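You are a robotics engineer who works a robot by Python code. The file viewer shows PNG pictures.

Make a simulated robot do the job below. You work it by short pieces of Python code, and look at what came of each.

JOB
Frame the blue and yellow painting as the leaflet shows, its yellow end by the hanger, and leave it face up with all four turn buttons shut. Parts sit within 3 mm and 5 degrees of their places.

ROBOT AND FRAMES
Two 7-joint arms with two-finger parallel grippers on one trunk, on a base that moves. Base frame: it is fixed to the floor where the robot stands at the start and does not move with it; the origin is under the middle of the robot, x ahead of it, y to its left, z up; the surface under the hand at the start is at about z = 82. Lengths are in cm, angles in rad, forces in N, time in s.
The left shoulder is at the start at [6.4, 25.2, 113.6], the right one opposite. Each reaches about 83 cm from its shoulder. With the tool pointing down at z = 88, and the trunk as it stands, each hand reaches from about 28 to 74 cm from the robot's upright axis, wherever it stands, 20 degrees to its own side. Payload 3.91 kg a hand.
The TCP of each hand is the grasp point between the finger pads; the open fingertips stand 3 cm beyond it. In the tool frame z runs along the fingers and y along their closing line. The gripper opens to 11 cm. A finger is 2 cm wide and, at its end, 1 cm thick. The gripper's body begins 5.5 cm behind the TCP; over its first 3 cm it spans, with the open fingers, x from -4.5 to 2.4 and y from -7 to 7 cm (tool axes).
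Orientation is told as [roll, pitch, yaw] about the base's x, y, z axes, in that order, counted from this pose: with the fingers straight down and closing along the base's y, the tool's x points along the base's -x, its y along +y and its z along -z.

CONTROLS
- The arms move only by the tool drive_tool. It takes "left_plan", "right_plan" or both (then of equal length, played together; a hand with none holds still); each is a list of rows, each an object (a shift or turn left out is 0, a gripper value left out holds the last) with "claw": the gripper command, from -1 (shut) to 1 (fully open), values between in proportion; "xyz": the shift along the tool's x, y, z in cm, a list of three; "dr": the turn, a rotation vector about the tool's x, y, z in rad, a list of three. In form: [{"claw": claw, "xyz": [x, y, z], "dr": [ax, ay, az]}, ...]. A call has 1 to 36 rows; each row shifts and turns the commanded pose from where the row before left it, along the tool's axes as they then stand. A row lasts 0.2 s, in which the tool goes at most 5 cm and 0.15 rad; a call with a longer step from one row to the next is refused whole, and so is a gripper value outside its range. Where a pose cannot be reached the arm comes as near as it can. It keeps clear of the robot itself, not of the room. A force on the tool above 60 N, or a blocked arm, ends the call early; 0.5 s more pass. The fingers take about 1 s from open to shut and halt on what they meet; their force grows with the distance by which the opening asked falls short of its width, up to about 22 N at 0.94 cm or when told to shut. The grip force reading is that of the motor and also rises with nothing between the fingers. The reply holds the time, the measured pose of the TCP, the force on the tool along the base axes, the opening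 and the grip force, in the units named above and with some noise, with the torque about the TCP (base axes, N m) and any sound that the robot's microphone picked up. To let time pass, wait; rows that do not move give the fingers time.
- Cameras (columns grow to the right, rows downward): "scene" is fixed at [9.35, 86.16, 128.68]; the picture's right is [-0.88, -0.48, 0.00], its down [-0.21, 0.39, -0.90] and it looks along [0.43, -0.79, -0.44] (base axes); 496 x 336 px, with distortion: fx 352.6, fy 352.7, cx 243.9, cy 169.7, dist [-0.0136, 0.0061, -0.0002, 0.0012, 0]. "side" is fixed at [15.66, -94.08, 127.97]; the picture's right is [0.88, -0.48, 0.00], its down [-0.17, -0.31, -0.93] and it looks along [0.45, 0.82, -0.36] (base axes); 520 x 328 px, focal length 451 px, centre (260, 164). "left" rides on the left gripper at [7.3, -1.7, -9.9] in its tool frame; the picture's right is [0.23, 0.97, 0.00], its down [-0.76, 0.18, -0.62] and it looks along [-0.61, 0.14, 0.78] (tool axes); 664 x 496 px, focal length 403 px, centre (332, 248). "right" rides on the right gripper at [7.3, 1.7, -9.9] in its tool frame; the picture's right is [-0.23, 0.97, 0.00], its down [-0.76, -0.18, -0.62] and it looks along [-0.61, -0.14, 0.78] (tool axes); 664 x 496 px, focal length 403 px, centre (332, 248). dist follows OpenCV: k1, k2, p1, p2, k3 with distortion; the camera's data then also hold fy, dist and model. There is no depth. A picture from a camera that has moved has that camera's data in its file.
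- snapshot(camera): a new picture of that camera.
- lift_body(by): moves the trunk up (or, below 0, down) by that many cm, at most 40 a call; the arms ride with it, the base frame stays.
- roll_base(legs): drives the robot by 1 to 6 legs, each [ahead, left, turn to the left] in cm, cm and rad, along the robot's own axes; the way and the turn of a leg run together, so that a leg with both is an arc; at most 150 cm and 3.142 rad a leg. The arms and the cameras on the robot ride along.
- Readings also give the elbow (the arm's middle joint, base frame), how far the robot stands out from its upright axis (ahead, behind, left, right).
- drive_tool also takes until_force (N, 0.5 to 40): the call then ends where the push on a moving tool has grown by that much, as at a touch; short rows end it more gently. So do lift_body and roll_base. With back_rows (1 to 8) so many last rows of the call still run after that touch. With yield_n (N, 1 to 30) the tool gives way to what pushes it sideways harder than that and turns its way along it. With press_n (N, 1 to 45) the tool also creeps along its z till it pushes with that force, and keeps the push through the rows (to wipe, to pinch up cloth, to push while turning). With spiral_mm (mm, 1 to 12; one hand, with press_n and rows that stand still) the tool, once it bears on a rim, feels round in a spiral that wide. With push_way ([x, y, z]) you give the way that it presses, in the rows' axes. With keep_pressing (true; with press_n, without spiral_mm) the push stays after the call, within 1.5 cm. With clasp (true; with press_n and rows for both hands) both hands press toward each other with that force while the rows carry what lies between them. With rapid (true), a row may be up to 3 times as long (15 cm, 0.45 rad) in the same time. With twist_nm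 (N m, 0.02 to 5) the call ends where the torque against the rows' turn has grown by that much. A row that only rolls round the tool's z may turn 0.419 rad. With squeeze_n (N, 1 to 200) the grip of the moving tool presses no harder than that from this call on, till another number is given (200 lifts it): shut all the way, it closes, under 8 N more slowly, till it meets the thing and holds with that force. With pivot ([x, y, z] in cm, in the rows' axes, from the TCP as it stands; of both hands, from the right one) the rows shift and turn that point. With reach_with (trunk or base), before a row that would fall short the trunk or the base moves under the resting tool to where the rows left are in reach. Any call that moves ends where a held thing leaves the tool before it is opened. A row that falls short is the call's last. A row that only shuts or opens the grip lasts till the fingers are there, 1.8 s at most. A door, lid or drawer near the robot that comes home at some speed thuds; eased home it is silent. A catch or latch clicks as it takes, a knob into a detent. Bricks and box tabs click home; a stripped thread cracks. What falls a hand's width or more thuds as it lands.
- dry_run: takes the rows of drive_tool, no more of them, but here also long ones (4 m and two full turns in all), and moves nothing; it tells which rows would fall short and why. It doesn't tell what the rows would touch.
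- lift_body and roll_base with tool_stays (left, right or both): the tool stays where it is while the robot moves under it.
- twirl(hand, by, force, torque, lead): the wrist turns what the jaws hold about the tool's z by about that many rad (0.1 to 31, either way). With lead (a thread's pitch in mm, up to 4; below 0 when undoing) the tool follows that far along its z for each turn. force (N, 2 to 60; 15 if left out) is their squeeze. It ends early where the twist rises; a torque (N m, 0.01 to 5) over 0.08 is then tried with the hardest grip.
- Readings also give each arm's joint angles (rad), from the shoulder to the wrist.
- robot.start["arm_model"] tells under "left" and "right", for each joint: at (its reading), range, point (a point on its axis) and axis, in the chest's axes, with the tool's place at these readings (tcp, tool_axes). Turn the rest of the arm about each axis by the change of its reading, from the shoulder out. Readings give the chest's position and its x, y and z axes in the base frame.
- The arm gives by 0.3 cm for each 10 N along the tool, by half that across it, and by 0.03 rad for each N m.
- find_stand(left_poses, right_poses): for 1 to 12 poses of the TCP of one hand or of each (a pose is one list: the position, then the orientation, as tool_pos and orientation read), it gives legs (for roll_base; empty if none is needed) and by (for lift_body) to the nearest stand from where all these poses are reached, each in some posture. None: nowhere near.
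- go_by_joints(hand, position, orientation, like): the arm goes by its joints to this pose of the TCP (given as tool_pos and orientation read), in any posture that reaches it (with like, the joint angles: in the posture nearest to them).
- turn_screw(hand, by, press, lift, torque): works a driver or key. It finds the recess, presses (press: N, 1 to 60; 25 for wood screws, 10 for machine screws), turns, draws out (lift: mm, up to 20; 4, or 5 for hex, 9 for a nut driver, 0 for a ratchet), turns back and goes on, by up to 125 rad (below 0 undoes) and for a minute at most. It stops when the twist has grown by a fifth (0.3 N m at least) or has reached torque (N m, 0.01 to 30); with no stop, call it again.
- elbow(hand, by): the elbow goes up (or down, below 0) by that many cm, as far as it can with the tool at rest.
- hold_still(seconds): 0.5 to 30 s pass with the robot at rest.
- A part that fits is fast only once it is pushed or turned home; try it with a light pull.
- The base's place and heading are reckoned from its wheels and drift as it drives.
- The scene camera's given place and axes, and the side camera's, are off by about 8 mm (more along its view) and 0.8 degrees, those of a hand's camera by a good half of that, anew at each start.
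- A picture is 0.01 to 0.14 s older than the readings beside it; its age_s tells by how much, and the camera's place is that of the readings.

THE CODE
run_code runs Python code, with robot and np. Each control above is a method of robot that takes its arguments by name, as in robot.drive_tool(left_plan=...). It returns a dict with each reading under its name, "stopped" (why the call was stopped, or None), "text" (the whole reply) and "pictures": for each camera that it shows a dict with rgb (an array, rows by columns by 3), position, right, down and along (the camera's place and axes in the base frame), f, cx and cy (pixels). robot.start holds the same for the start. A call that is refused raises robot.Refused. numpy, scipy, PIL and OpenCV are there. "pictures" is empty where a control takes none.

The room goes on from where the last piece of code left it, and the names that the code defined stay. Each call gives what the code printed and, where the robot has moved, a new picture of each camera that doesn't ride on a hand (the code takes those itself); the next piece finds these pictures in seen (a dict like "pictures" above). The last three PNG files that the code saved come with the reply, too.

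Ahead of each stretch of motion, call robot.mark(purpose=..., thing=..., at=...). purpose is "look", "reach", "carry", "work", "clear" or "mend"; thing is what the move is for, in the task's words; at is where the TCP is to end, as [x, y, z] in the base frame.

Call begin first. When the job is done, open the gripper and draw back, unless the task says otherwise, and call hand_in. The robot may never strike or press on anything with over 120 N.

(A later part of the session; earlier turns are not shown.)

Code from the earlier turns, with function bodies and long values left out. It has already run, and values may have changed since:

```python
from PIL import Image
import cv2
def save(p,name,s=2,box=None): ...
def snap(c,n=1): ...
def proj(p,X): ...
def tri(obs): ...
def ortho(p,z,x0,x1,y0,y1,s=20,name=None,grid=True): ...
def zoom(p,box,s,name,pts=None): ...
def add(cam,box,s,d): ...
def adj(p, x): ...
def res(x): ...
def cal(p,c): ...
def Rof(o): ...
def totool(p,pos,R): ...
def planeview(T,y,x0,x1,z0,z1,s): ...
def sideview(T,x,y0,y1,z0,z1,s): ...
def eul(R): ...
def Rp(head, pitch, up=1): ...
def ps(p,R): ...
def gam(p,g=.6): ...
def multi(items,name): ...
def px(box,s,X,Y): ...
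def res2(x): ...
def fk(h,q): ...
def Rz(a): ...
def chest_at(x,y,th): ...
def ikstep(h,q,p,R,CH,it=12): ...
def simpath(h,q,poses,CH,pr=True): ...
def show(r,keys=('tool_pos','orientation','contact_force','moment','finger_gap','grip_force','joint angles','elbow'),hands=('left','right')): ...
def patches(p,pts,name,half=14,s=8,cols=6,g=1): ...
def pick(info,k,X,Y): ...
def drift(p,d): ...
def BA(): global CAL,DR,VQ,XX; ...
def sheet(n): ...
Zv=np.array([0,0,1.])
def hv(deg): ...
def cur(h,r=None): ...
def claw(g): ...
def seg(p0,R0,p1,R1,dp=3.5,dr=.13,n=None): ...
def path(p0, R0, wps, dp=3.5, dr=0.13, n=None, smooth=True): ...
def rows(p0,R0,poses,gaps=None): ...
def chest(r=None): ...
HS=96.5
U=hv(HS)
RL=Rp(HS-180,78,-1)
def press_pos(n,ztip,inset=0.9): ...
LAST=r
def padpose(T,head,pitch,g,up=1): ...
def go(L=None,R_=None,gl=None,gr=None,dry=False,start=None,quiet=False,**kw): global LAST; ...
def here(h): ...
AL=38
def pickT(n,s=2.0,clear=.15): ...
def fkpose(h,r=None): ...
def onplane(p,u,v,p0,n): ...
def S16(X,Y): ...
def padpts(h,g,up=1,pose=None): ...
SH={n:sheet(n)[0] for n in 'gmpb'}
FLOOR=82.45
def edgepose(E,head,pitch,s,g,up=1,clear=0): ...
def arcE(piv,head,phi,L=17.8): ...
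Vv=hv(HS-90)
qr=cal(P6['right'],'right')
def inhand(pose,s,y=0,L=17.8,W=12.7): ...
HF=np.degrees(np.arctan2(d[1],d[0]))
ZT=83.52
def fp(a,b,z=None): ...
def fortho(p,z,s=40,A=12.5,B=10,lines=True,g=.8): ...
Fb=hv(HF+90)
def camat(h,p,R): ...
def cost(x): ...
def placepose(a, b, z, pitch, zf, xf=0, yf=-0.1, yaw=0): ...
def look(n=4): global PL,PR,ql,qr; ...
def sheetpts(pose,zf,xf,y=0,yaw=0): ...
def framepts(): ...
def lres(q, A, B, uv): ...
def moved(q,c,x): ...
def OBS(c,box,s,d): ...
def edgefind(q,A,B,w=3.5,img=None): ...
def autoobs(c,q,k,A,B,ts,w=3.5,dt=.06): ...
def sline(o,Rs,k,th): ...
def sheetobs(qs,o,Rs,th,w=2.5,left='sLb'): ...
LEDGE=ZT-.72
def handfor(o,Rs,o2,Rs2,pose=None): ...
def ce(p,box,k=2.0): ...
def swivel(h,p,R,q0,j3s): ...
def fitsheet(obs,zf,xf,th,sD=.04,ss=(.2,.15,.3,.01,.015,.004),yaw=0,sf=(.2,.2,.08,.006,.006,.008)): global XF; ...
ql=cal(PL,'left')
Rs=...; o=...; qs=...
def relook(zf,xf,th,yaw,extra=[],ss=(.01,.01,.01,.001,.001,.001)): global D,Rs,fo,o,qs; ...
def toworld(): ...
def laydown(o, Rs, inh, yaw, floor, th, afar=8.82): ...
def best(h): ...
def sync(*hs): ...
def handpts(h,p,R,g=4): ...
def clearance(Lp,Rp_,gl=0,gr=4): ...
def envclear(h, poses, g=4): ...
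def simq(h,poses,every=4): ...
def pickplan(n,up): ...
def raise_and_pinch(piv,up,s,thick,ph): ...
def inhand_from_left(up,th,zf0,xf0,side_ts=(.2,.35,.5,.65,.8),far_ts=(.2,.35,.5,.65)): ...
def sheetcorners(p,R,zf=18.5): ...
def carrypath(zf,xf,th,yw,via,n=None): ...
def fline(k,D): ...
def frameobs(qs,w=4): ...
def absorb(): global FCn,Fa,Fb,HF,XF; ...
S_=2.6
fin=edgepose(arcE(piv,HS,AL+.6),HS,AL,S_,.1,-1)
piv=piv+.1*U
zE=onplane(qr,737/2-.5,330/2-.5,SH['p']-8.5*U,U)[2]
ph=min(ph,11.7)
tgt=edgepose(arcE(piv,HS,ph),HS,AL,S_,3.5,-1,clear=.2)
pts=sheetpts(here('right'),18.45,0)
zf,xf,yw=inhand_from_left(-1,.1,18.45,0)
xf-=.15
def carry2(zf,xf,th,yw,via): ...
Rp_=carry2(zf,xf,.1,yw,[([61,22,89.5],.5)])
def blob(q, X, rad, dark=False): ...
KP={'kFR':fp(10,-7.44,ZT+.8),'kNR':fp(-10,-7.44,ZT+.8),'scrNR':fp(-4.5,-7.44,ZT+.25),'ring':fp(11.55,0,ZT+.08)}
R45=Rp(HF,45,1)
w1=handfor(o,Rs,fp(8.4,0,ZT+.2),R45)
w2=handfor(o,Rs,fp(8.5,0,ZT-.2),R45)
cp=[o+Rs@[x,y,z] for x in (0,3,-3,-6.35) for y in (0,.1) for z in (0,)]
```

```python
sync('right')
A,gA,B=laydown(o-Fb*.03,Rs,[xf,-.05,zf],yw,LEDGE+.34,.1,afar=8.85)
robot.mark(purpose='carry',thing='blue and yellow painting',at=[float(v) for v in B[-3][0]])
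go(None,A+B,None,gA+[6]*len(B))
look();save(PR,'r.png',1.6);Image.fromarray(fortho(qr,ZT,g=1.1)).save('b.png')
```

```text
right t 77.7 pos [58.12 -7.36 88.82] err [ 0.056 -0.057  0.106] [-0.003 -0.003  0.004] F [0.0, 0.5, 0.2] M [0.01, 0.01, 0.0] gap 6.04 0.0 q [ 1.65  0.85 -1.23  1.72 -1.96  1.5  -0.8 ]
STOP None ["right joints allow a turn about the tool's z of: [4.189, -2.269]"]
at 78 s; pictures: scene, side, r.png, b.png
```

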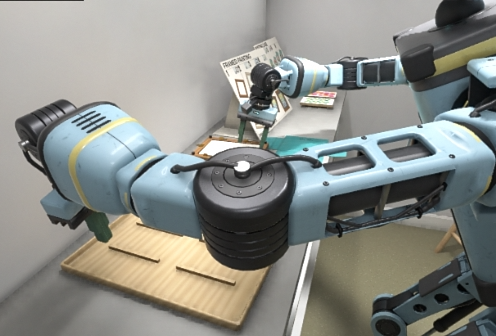

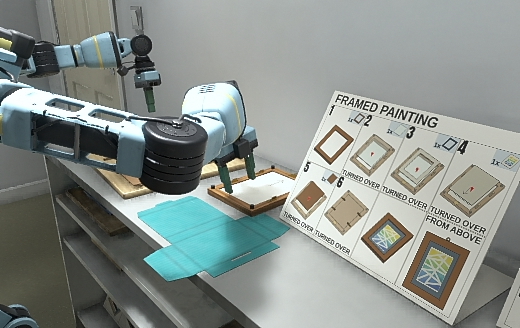

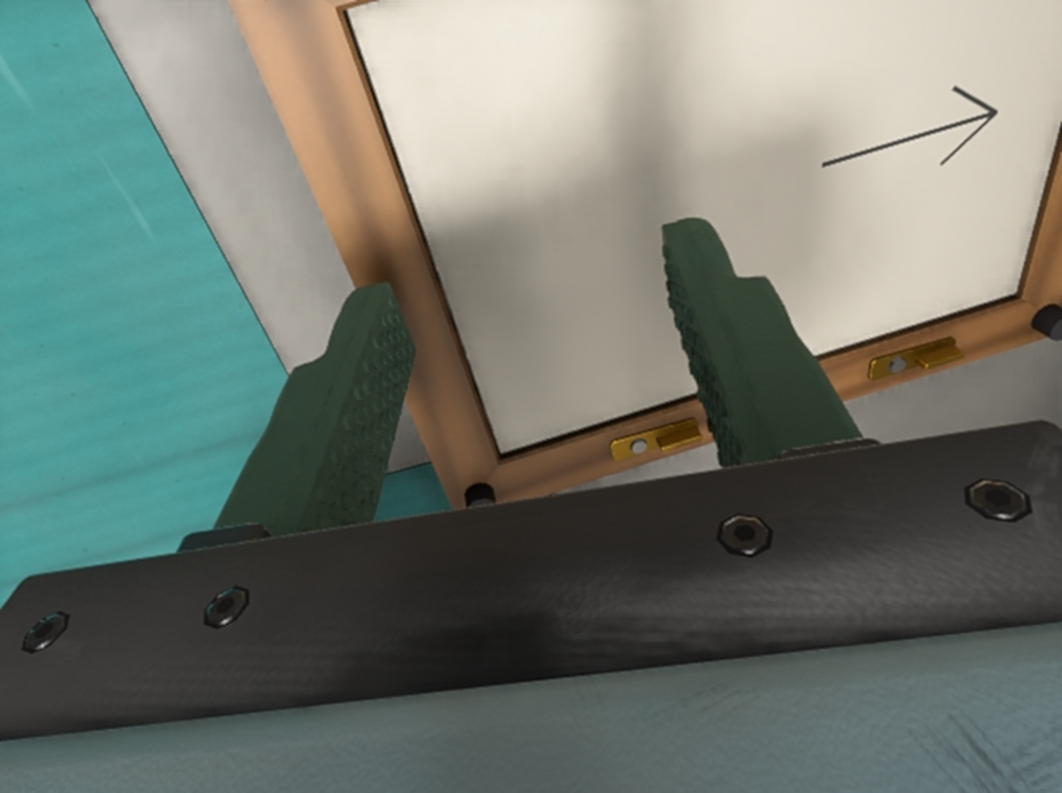

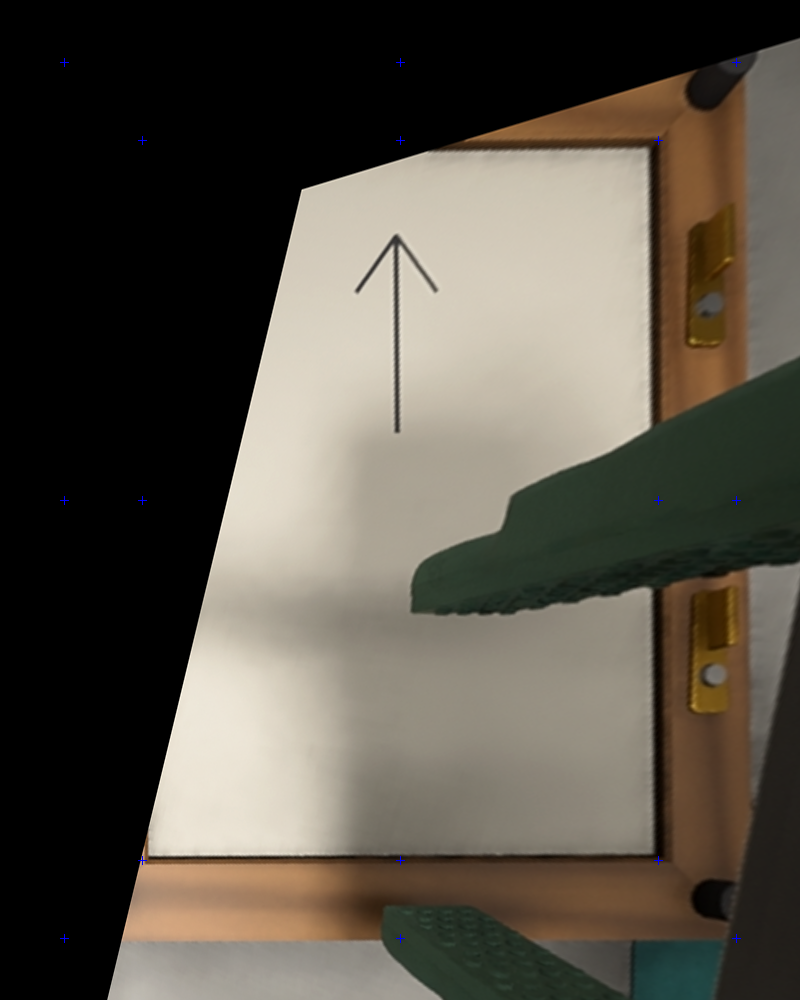

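```python
sd=snap('side',12)
src=np.float32([[334.5,90],[543,139],[452.5,325],[278.5,217]]);dst=np.float32([[0,0],[1400,0],[1400,1000],[0,1000]])
Image.fromarray(cv2.warpPerspective(sd['rgb'],cv2.getPerspectiveTransform(src,dst),(1400,1000),flags=cv2.INTER_LANCZOS4)).save('a.png')
zoom(snap('scene',8),(210,20,320,140),8,'b.png')
```

```text
at 78 s; pictures: a.png, b.png
```

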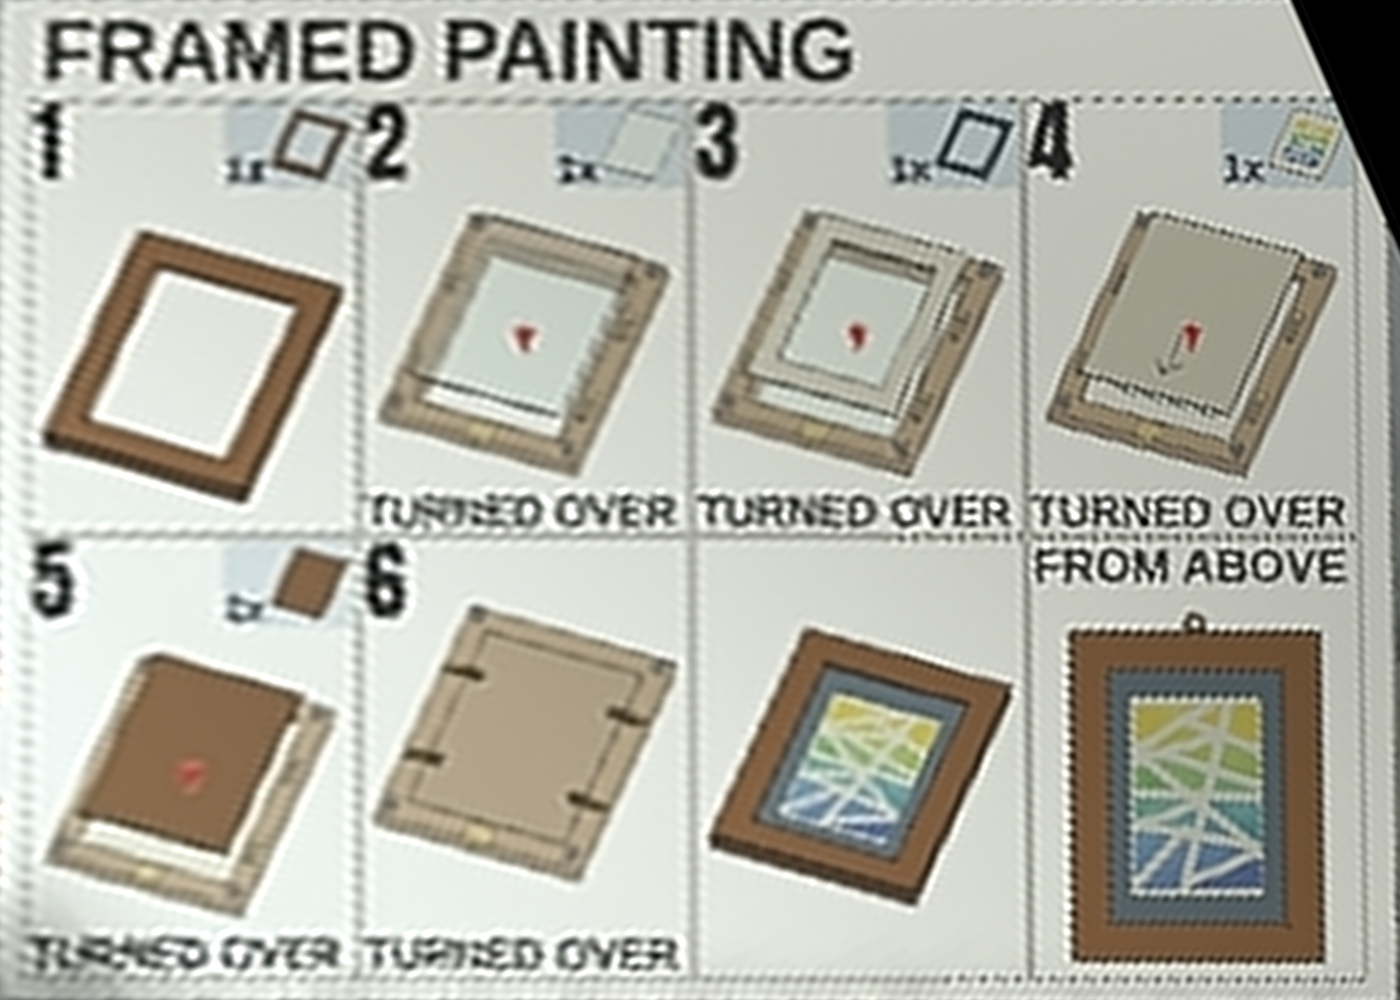

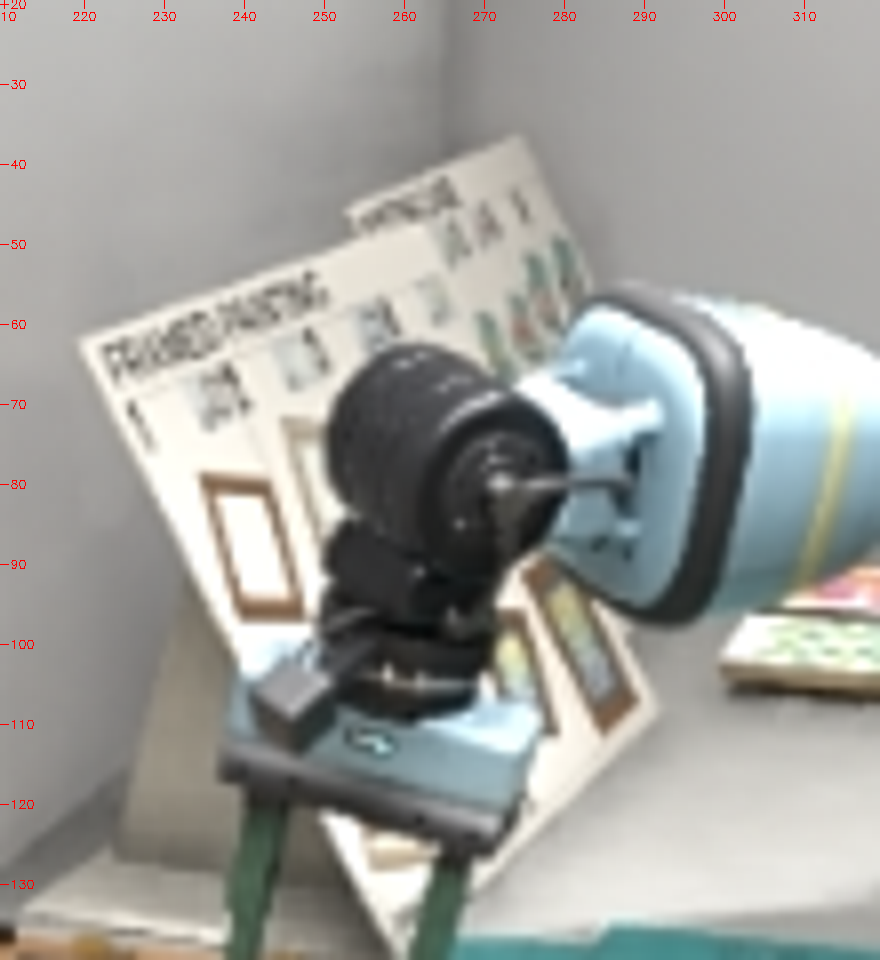

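```python
sync();S_=2.7
piv,tgt,pre=pickplan('b',-1)
p,R=here('right');Rp_=path(p,R,[(p+[0,0,3.5],R),(np.array([51,1,93.5]),seg(p,R,*pre,n=2)[0][1]),pre],dp=2.6,dr=.13)
pl,Rl=here('left');Lp=path(pl,Rl,[(press_pos('b',89)+[1,1.5,0],RL),(press_pos('b',84.2),RL)],dp=2.2)
cl=clearance(Lp,Rp_);print(len(Rp_),len(Lp),cl.min(),envclear('right',Rp_))
fin=edgepose(arcE(piv,HS,AL+.6),HS,AL,S_,.25,-1)
t=robot.dry_run(right_plan=rows(*here('right'),Rp_+[tgt,fin]),left_plan=rows(*here('left'),Lp+[Lp[-1]]*(len(Rp_)+2-len(Lp))))['text'];print(t);assert 'every row' in t and cl.min()>4
robot.mark(purpose='reach',thing='backing board',at=[float(v) for v in tgt[0]])
go(Lp,Rp_,0,3.5);sync()
robot.mark(purpose='work',thing='backing board',at=[float(v) for v in press_pos('b',82.95)])
a_=(press_pos('b',83.85),RL)
go([a_]+seg(*a_,press_pos('b',82.93),RL,n=5),until_force=6)
look()
pts=[arcE(piv,HS,11.2)+k*Vv for k in (-6.35,-3,0,3,6.35)]+[piv+k*Vv for k in (-6.35,0,6.35)]
zoom(gam(qr,.8),(0,0,664,400),2,'r.png',[proj(qr,X) for X in pts]);print(LAST['right_elbow'])
```

```text
18 16 10.5 wall 16.7 leaflet 11.1
every row is in reach
left t 81.8 pos [42.26 29.25 87.37] err [ 0.07  -0.015  0.236] [0.    0.003 0.006] F [0.4, 1.4, -0.1] M [-0.02, 0.0, -0.01] gap 0.0 16.7 q [ 1.66  0.62 -1.33  1.88  1.37 -1.48  1.15]
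right t 81.8 pos [44.41  9.25 90.14] err [-0.049 -0.101  0.056] [ 0.007 -0.    -0.005] F [-0.1, -0.5, -0.1] M [0.02, 0.0, -0.02] gap 3.52 0.1 q [ 1.29  0.83 -1.    1.99 -1.52  0.95  0.91]
STOP None ["left joints allow a turn about the tool's z of: [4.189, -2.094]", "right joints allow a turn about the tool's z of: [2.094, -3.84]"]
left t 83.2 pos [42.44 29.19 85.95] err [ 0.25  -0.075  0.086] [-0.001  0.002 -0.003] F [-0.1, 0.4, 3.5] M [0.0, 0.01, 0.04] gap 0.0 17.3 q [ 1.64  0.62 -1.34  1.86  1.35 -1.46  1.13]
STOP None ["left joints allow a turn about the tool's z of: [4.189, -1.92]"]
[31.26, -32.35, 98.22]
at 83 s; pictures: scene, side, r.png
```

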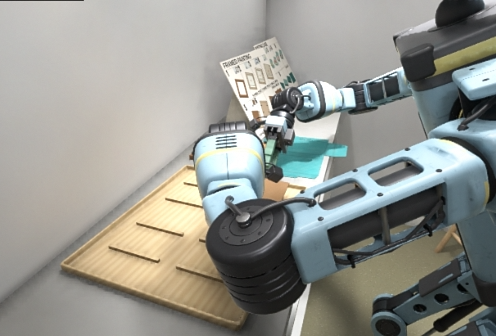

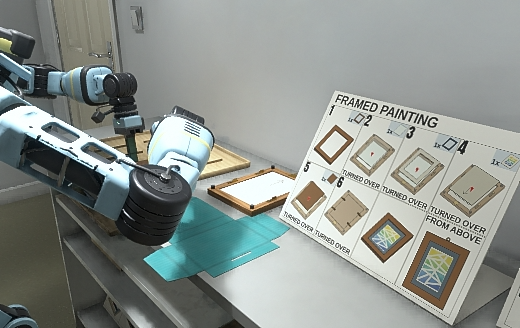

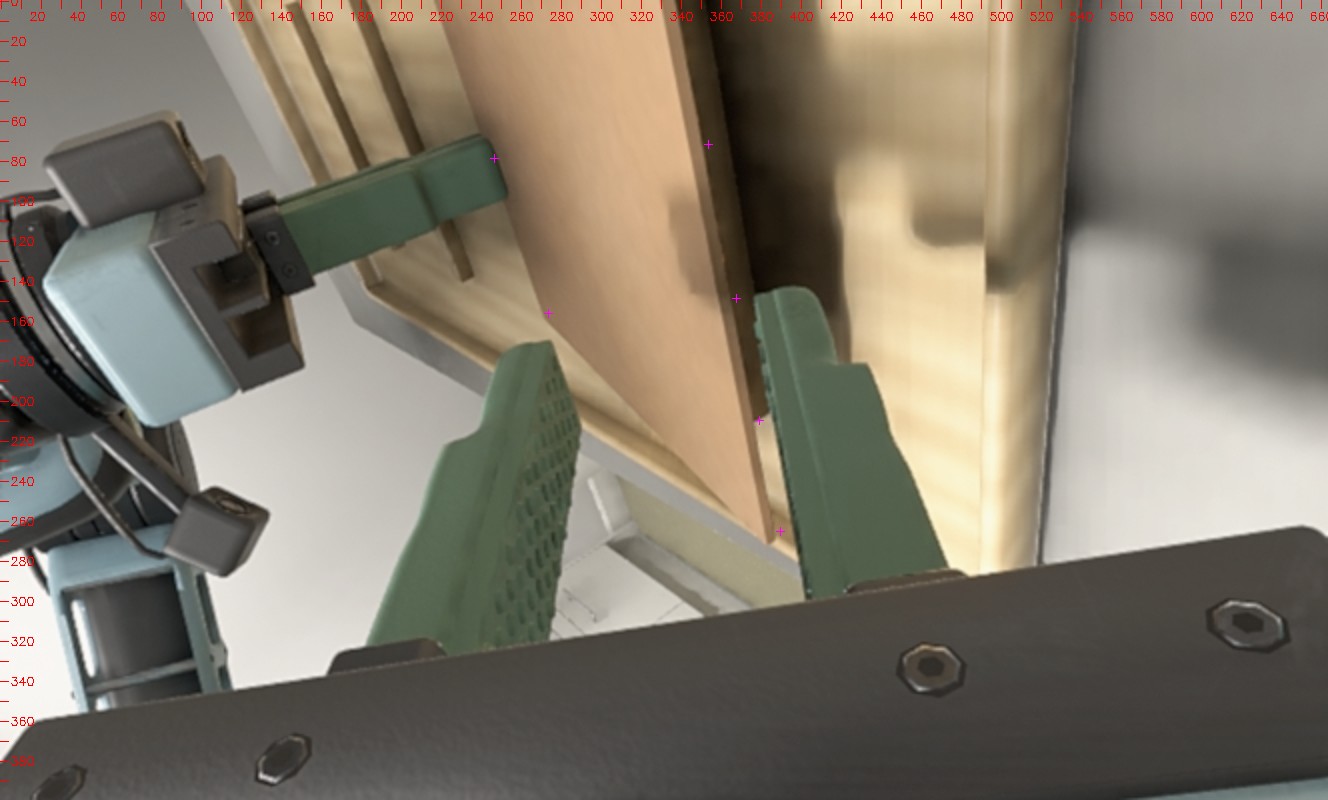

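```python
piv=piv-.45*Vv+.1*U;ph=11.6
tgt=edgepose(arcE(piv,HS,ph),HS,AL,S_,3.5,-1,clear=.2)
robot.mark(purpose='reach',thing='backing board',at=[float(v) for v in fin[0]])
go(None,[(tgt[0]-3.3*tgt[1][:,2],tgt[1])]+seg(tgt[0]-3.3*tgt[1][:,2],tgt[1],*tgt,n=3))
raise_and_pinch(piv+[0,0,.15],-1,S_,.25,ph-.45);sync();look()
pts=sheetpts(here('right'),18.45,0)
zoom(gam(qr,.8),(0,0,664,400),2,'r.png',[proj(qr,X) for X in pts]);zoom(ql,(0,0,664,400),2,'l.png',[proj(ql,X) for X in pts])
zf,xf,yw=inhand_from_left(-1,.25,18.5,.2)
```

```text
right t 84.4 pos [43.52 12.94 87.23] err [-0.077 -0.007 -0.205] [-0.003 -0.005  0.006] F [0.1, 0.3, -0.4] M [0.02, -0.01, -0.04] gap 3.52 0.1 q [ 1.27  0.73 -1.06  1.95 -1.63  0.92  0.96]
STOP None ["right joints allow a turn about the tool's z of: [2.094, -3.84]"]
left t 87.7 pos [42.12 31.62 93.76] err [ 0.201 -0.029 -0.104] [ 0.001  0.004 -0.003] F [0.7, 0.6, 0.3] M [0.04, 0.0, 0.03] gap 0.0 17.2 q [ 1.76  0.68 -1.26  1.92  1.5  -1.58  1.13]
right t 87.7 pos [43.41 15.74 93.84] err [ 0.113  0.162 -0.148] [ 0.003 -0.004  0.006] F [0.4, 0.6, 0.2] M [0.21, 0.04, -0.01] gap 0.22 21.3 q [ 1.4   0.66 -1.03  1.99 -1.64  1.01  1.13]
STOP None ["left joints allow a turn about the tool's z of: [4.014, -1.92]", "right joints allow a turn about the tool's z of: [1.92, -4.014]"]
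[[ 6.69   6.683  6.667  6.653  6.646]
 [14.959 12.276  9.593  6.913  4.235]] [[-3.813 -1.903  0.007  1.917]
 [18.602 18.601 18.599 18.597]]
zf 18.598896899376946 xf 0.3577876939096587 yaw 0.0044196176608949835 0.0008399599134839988
at 88 s; pictures: scene, side, r.png, l.png
```

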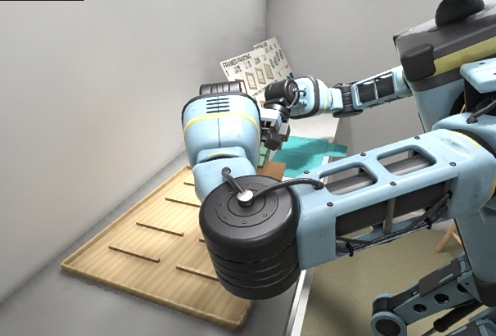

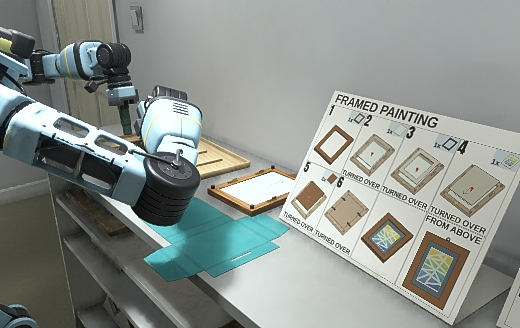

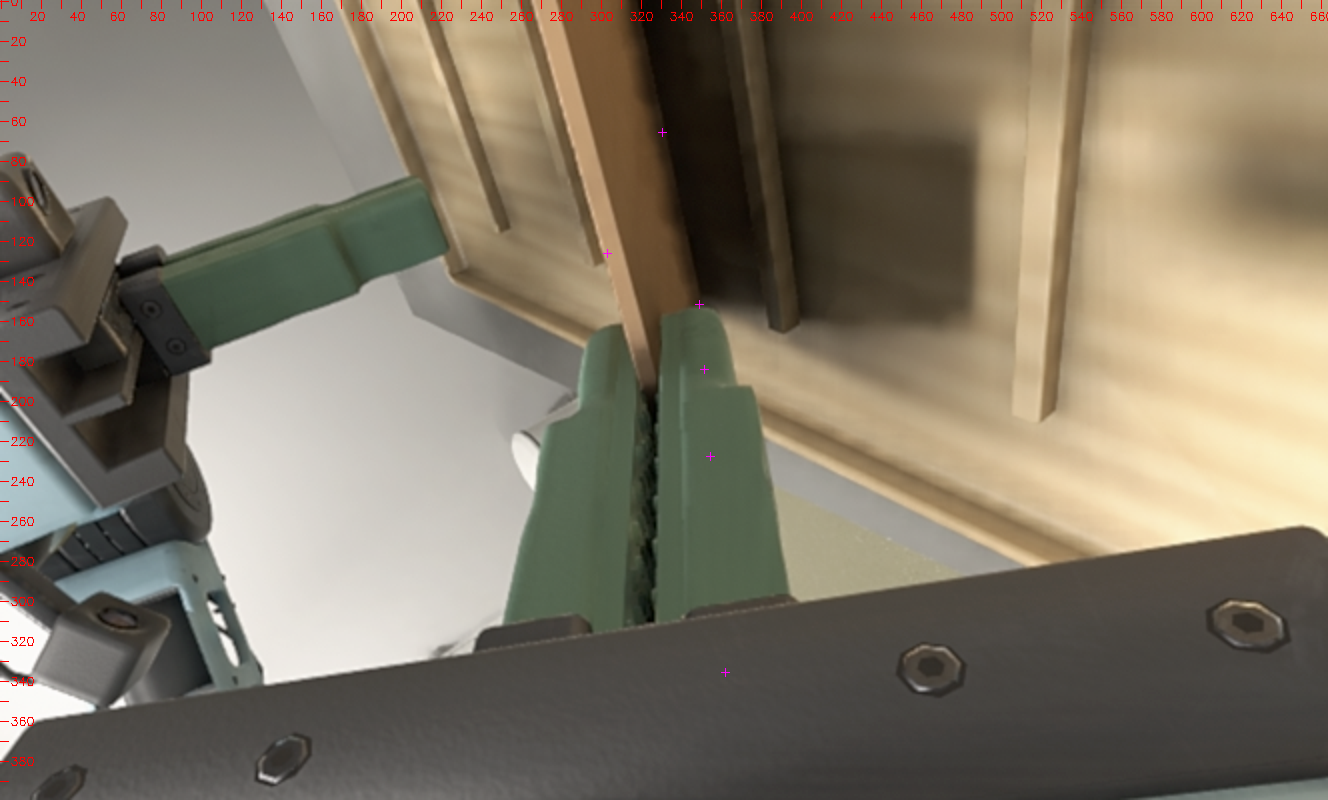

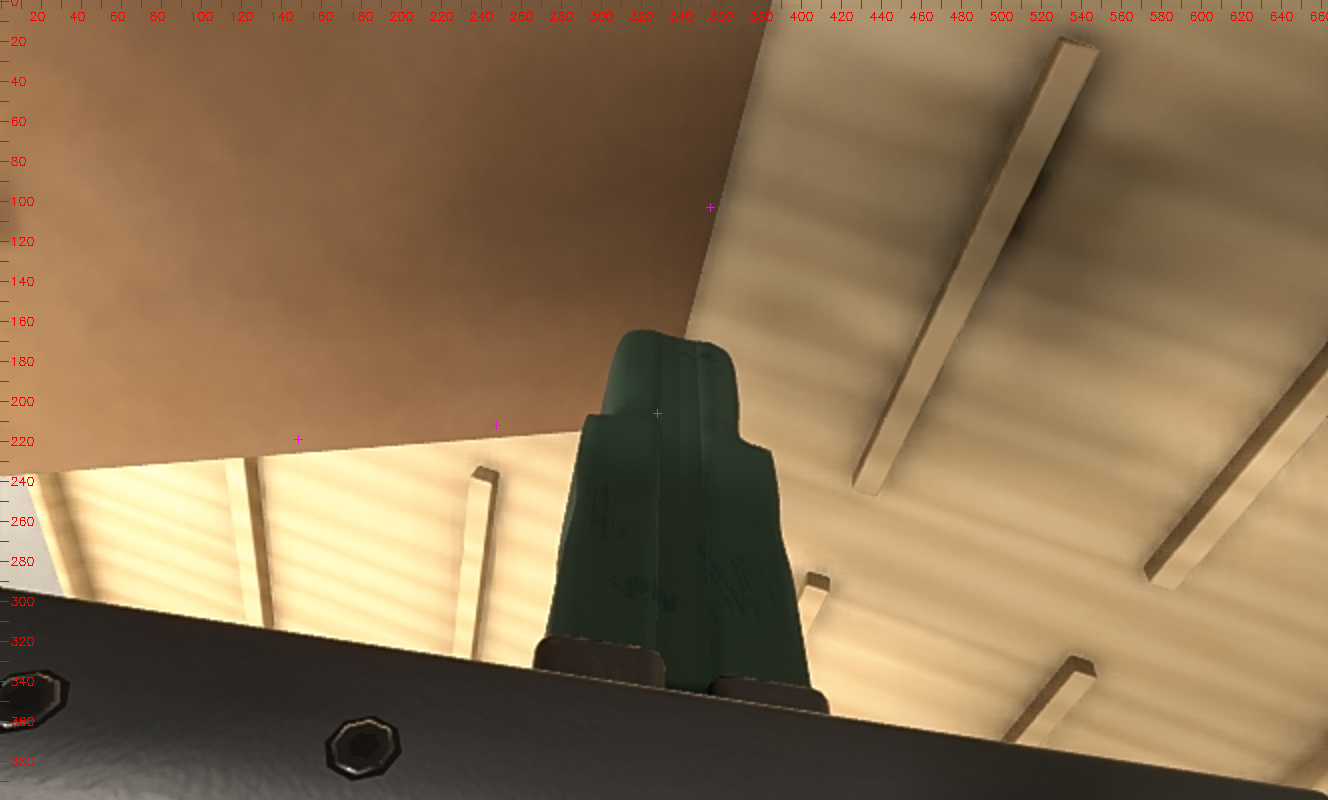

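```python
xf-=.15
Rp_=carry2(zf,xf,.28,yw,[([55,11,89.5],.5)]);simq('right',Rp_)
robot.mark(purpose='carry',thing='backing board',at=[float(v) for v in Rp_[-1][0]])
go(None,Rp_);sync('right');look()
relook(zf,xf,.28,yw)
cp=[o+Rs@[x,y,z] for x in (0,3,-3,-6.35) for y in (0,.28) for z in (0,-17.8)]
zoom(qr,(290,90,380,180),10,'a.png',[proj(qs['r'],X) for X in cp])
Image.fromarray(fortho(qs['r'],ZT)).save('b.png')
KP={'kFR':fp(10,-7.44,ZT+.8),'kNR':fp(-10,-7.44,ZT+.8),'scrNR':fp(-4.5,-7.44,ZT+.25),'ring':fp(11.55,0,ZT+.08)}
iK=patches(qs['r'],KP,'c.png',half=14,s=10,cols=4)
```

```text
22 9.0 wall 17.5 leaflet 12.6
low [83.3, 85.1, 85.9, 86.2, 86.4, 86.6, 86.7, 86.8, 86.9, 87.0, 87.0, 87.0, 87.0, 87.1, 87.1, 87.1, 87.1, 87.1, 87.0, 86.7, 85.2, 84.5] wall 7.1825075948723 left 4.898439929176921
every row is in reach
0 [ 1.42  0.67 -1.03  2.   -1.63  1.03  1.13] 0.001 [ 35. -27.  99.]
4 [ 1.67  0.68 -1.02  1.99 -1.53  1.29  0.96] 0.000 [ 38. -27. 105.]
8 [ 1.86  0.71 -1.06  1.89 -1.53  1.52  0.55] 0.000 [ 38. -28. 110.]
12 [ 1.96  0.79 -1.15  1.9  -1.68  1.58  0.14] 0.000 [ 37. -30. 113.]
16 [ 1.95  0.96 -1.24  1.96 -1.93  1.45 -0.3 ] 0.000 [ 34. -35. 113.]
20 [ 1.83  1.04 -1.36  2.02 -2.3   1.2  -0.51] 0.000 [ 32. -37. 110.]
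21 [ 1.81  1.04 -1.38  2.02 -2.34  1.18 -0.51] 0.000 [ 32. -37. 110.]
right t 92.6 pos [60.71 -7.28 97.69] err [ 0.025 -0.022  0.019] [-0.007  0.005 -0.   ] F [0.4, 0.2, -1.3] M [0.01, -0.01, -0.02] gap 0.22 22.1 q [ 1.73  1.02 -1.27  2.02 -2.35  1.23 -0.55]
STOP None ["right joints allow a turn about the tool's z of: [4.363, -2.618]"]
14

cost 1.067185330477722 camL [0. 0. 0. 0. 0. 0.] camR [-0.006  0.025 -0.029  0.    -0.    -0.   ] 
inhand [ 0.208 -0.    18.599  0.     0.003 -0.   ] D [ 8.99   6.44  11.03   8.503] world vs frame [-0.024  0.112 -0.018  0.001 -0.002 -0.005]
bottom corners FL FR NL NR
 [[ 8.104  6.189  0.832]
 [ 8.018 -6.511  0.86 ]
 [-4.405  6.302 13.495]
 [-4.492 -6.397 13.523]]
at 93 s; pictures: scene, side, a.png, b.png, c.png
```

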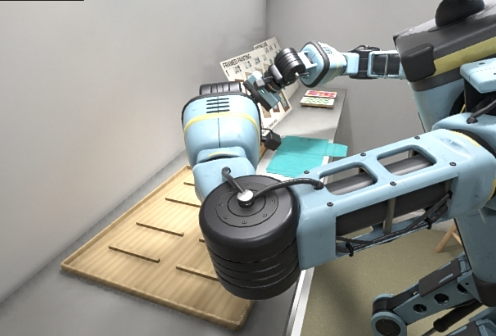

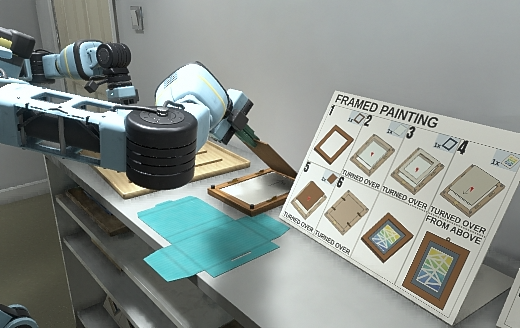

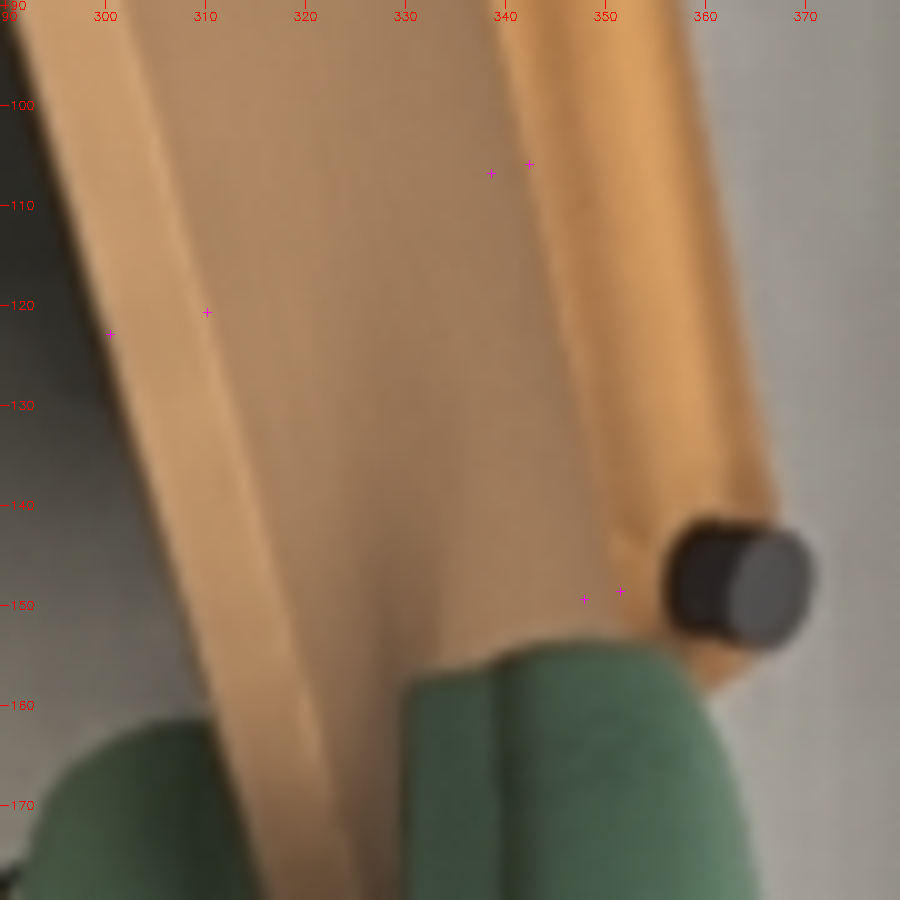

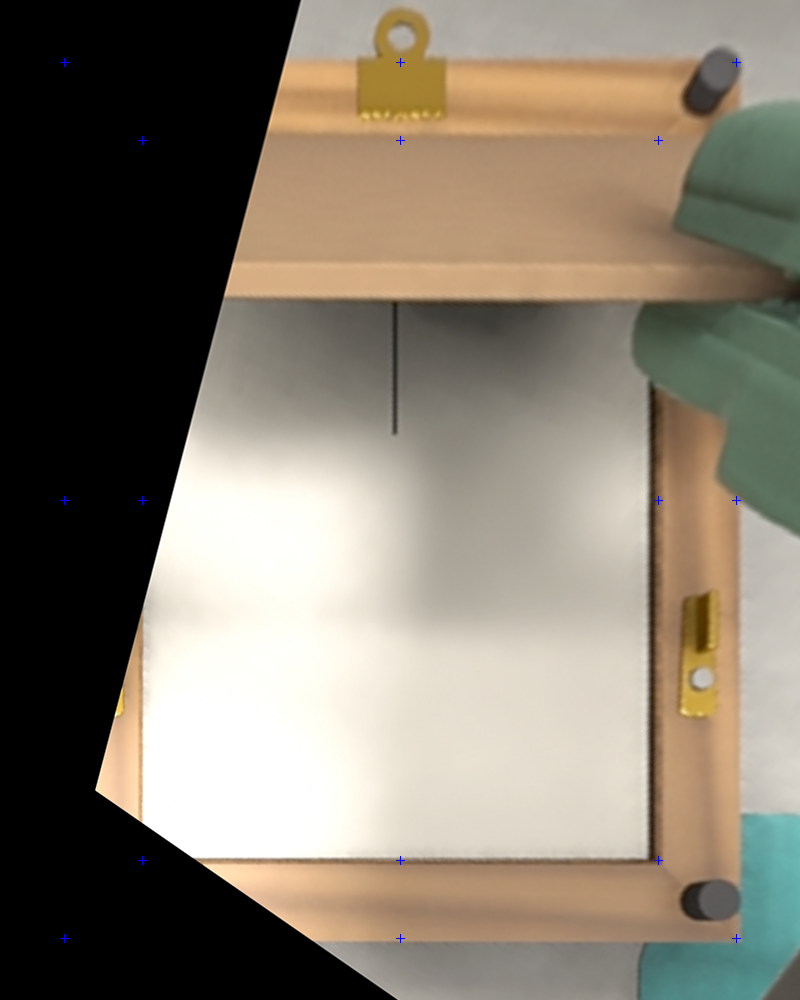

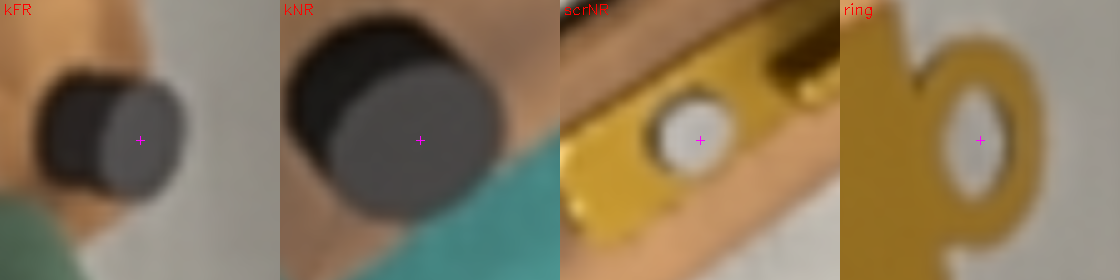

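```python
w1=handfor(o,Rs,fp(8.3,.02,ZT+.25),R45);w2=handfor(o,Rs,fp(8.42,.02,ZT-.18),R45)
go(None,seg(*here('right'),*w1,n=3)+seg(*w1,*w2,n=3));look();relook(zf,xf,.28,yw)
cp=[o+Rs@[x,y,z] for x in (0,3,-3,-6.35) for y in (0,.28) for z in (0,)]
zoom(qr,(290,90,380,180),10,'a.png',[proj(qs['r'],X) for X in cp])
Image.fromarray(fortho(qs['r'],ZT)).save('b.png')
```

```text
right t 94.1 pos [60.95 -7.12 96.82] err [-0.019  0.063  0.191] [ 0.001  0.001 -0.004] F [0.0, -0.1, -0.5] M [0.02, 0.02, 0.02] gap 0.22 22.0 q [ 1.71  1.02 -1.28  2.01 -2.38  1.2  -0.54]
STOP None ["right joints allow a turn about the tool's z of: [4.363, -2.967]"]
14

cost 1.6179676879783556 camL [0. 0. 0. 0. 0. 0.] camR [-0.021  0.012 -0.033 -0.    -0.001 -0.001] 
inhand [ 0.208 -0.    18.599 -0.     0.003 -0.   ] D [ 8.99   6.44  11.029  8.5  ] world vs frame [-0.087  0.051 -0.021 -0.001 -0.005 -0.005]
bottom corners FL FR NL NR
 [[ 8.486  6.322  0.015]
 [ 8.428 -6.377  0.03 ]
 [-4.149  6.395 12.553]
 [-4.207 -6.305 12.568]]
at 94 s; pictures: scene, side, a.png, b.png
```

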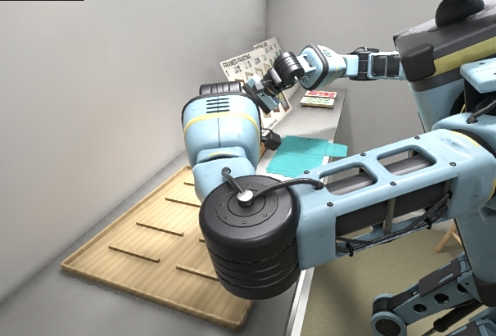

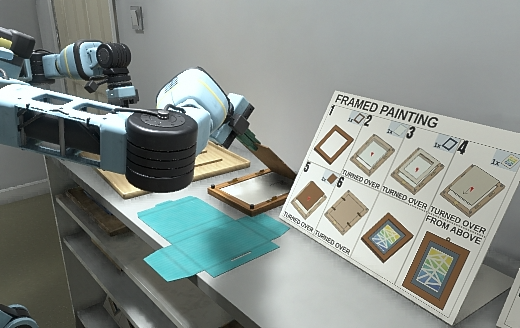

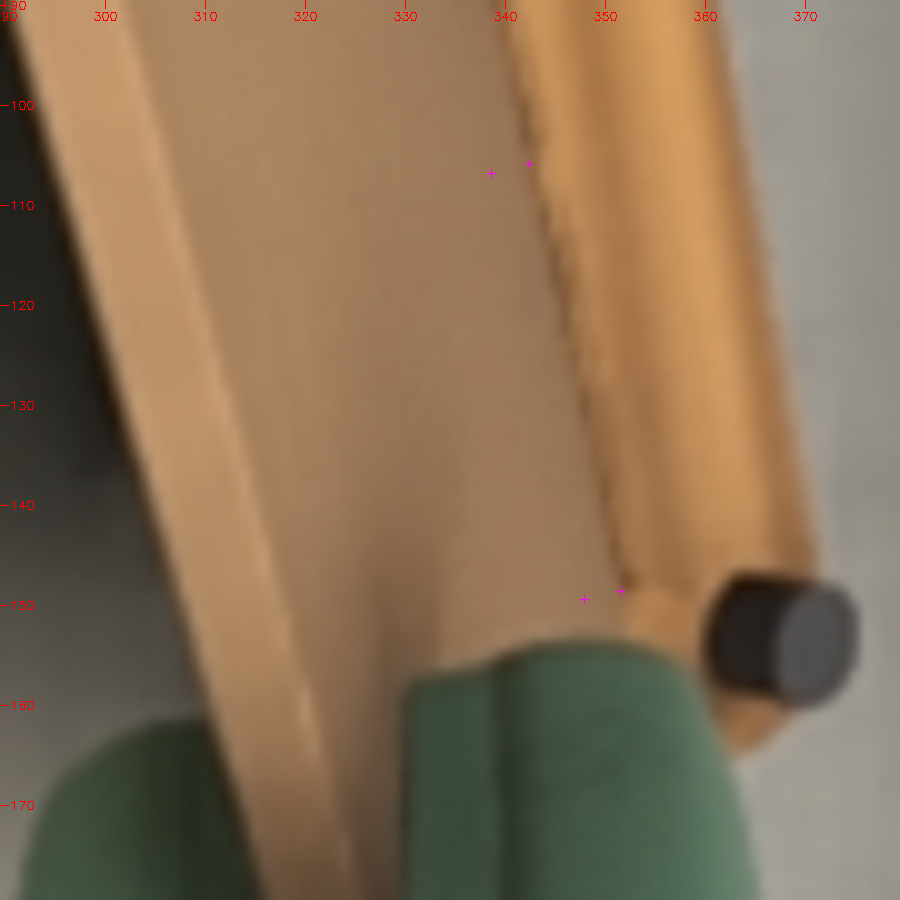

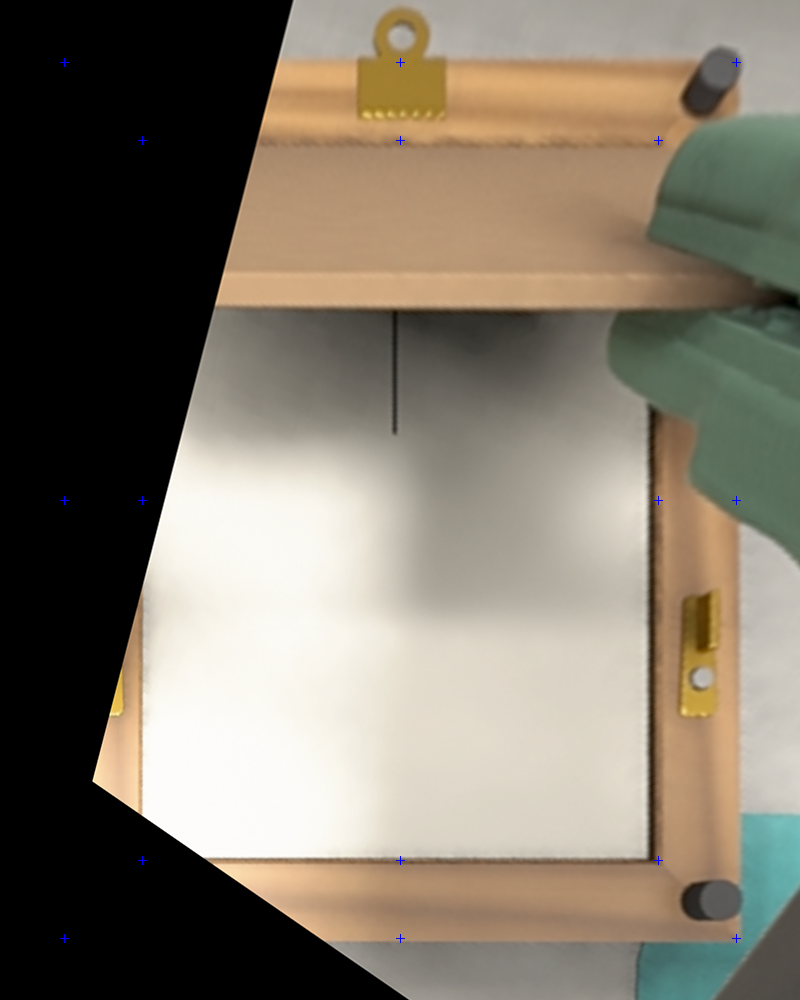

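```python
w2=handfor(o,Rs,fp(8.48,.02,ZT-.24),R45)
go(None,seg(*here('right'),*w2,n=2));look();relook(zf,xf,.28,yw)
cp=[o+Rs@[x,y,z] for x in (0,3,-3,-6.35) for y in (0,.28) for z in (0,)]
zoom(qr,(290,90,380,180),10,'a.png',[proj(qs['r'],X) for X in cp])
```

```text
right t 94.9 pos [61.08 -7.15 96.43] err [0.032 0.044 0.014] [-0.    -0.005 -0.002] F [0.3, -0.6, -0.4] M [-0.04, 0.03, 0.03] gap 0.22 22.3 q [ 1.71  1.02 -1.28  2.01 -2.38  1.19 -0.55]
STOP None ["right joints allow a turn about the tool's z of: [4.363, -2.618]"]
14

cost 1.0470362274496008 camL [0. 0. 0. 0. 0. 0.] camR [-0.018 -0.012 -0.006 -0.    -0.    -0.001] 
inhand [ 0.208  0.    18.599  0.     0.003 -0.   ] D [ 8.99   6.44  11.024  8.498] world vs frame [-0.075 -0.05  -0.004 -0.    -0.002 -0.006]
bottom corners FL FR NL NR
 [[ 8.452  6.404 -0.324]
 [ 8.502 -6.295 -0.328]
 [-4.145  6.351 12.252]
 [-4.095 -6.348 12.248]]
at 95 s; pictures: scene, side, a.png
```

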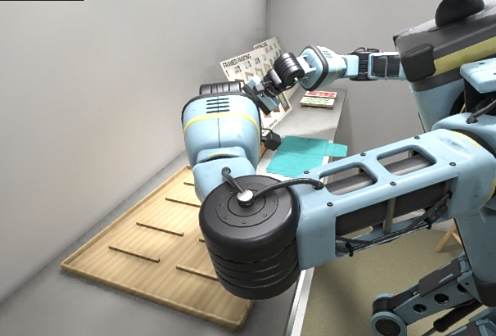

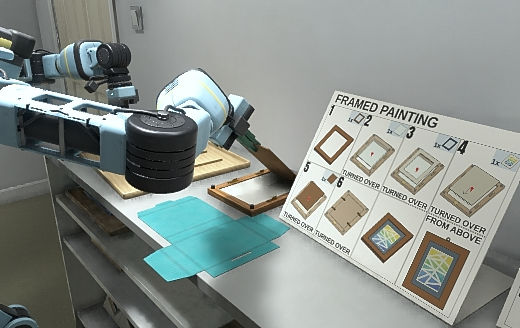

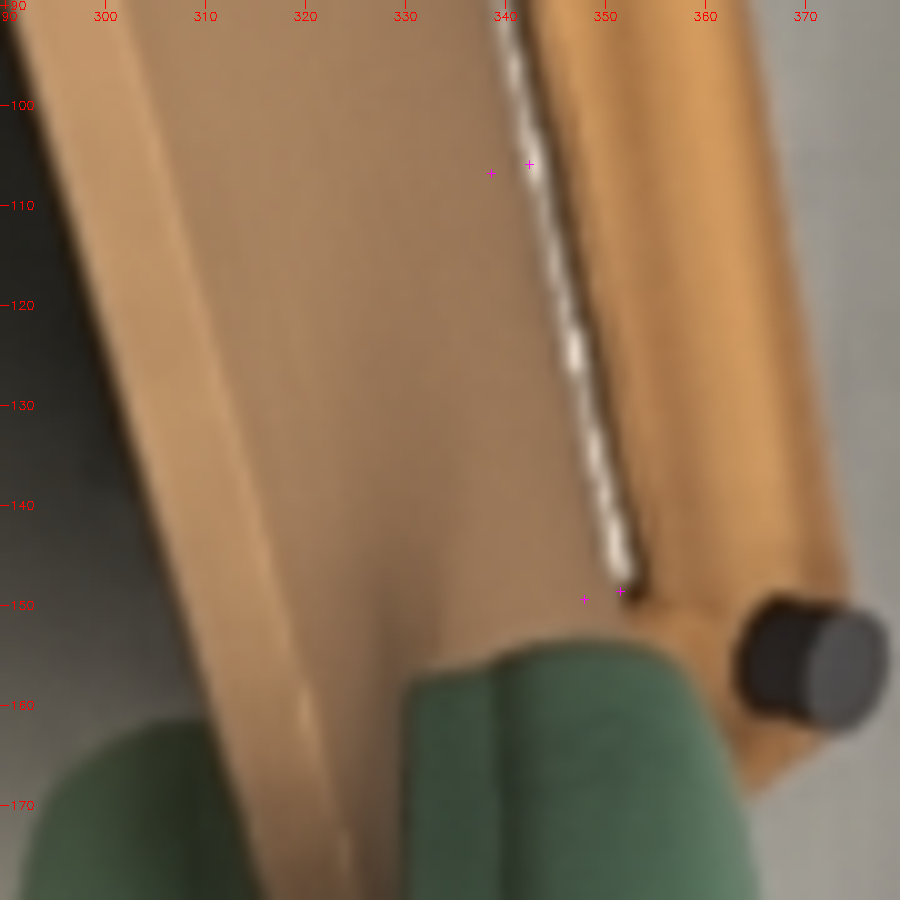

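```python
sync('right')
A,gA,B=laydown(o,Rs,[xf,-.14,zf],yw,ZT-.37,.28,afar=8.74)
robot.mark(purpose='carry',thing='backing board',at=[float(v) for v in B[-3][0]])
go(None,A+B,None,gA+[6]*len(B))
look();save(PR,'r.png',1.6);Image.fromarray(fortho(qr,ZT,g=.9)).save('b.png');zoom(snap('side',8),(195,155,305,225),12,'a.png')
```

```text
right t 100.7 pos [58.19 -7.75 88.78] err [-0.017 -0.054  0.027] [-0.     0.002 -0.007] F [-0.2, 0.4, -0.3] M [0.0, 0.0, 0.0] gap 6.03 0.2 q [ 1.73  0.88 -1.34  1.72 -1.91  1.45 -0.78]
STOP None ["right joints allow a turn about the tool's z of: [4.189, -2.269]"]
at 101 s; pictures: scene, side, r.png, b.png, a.png
```

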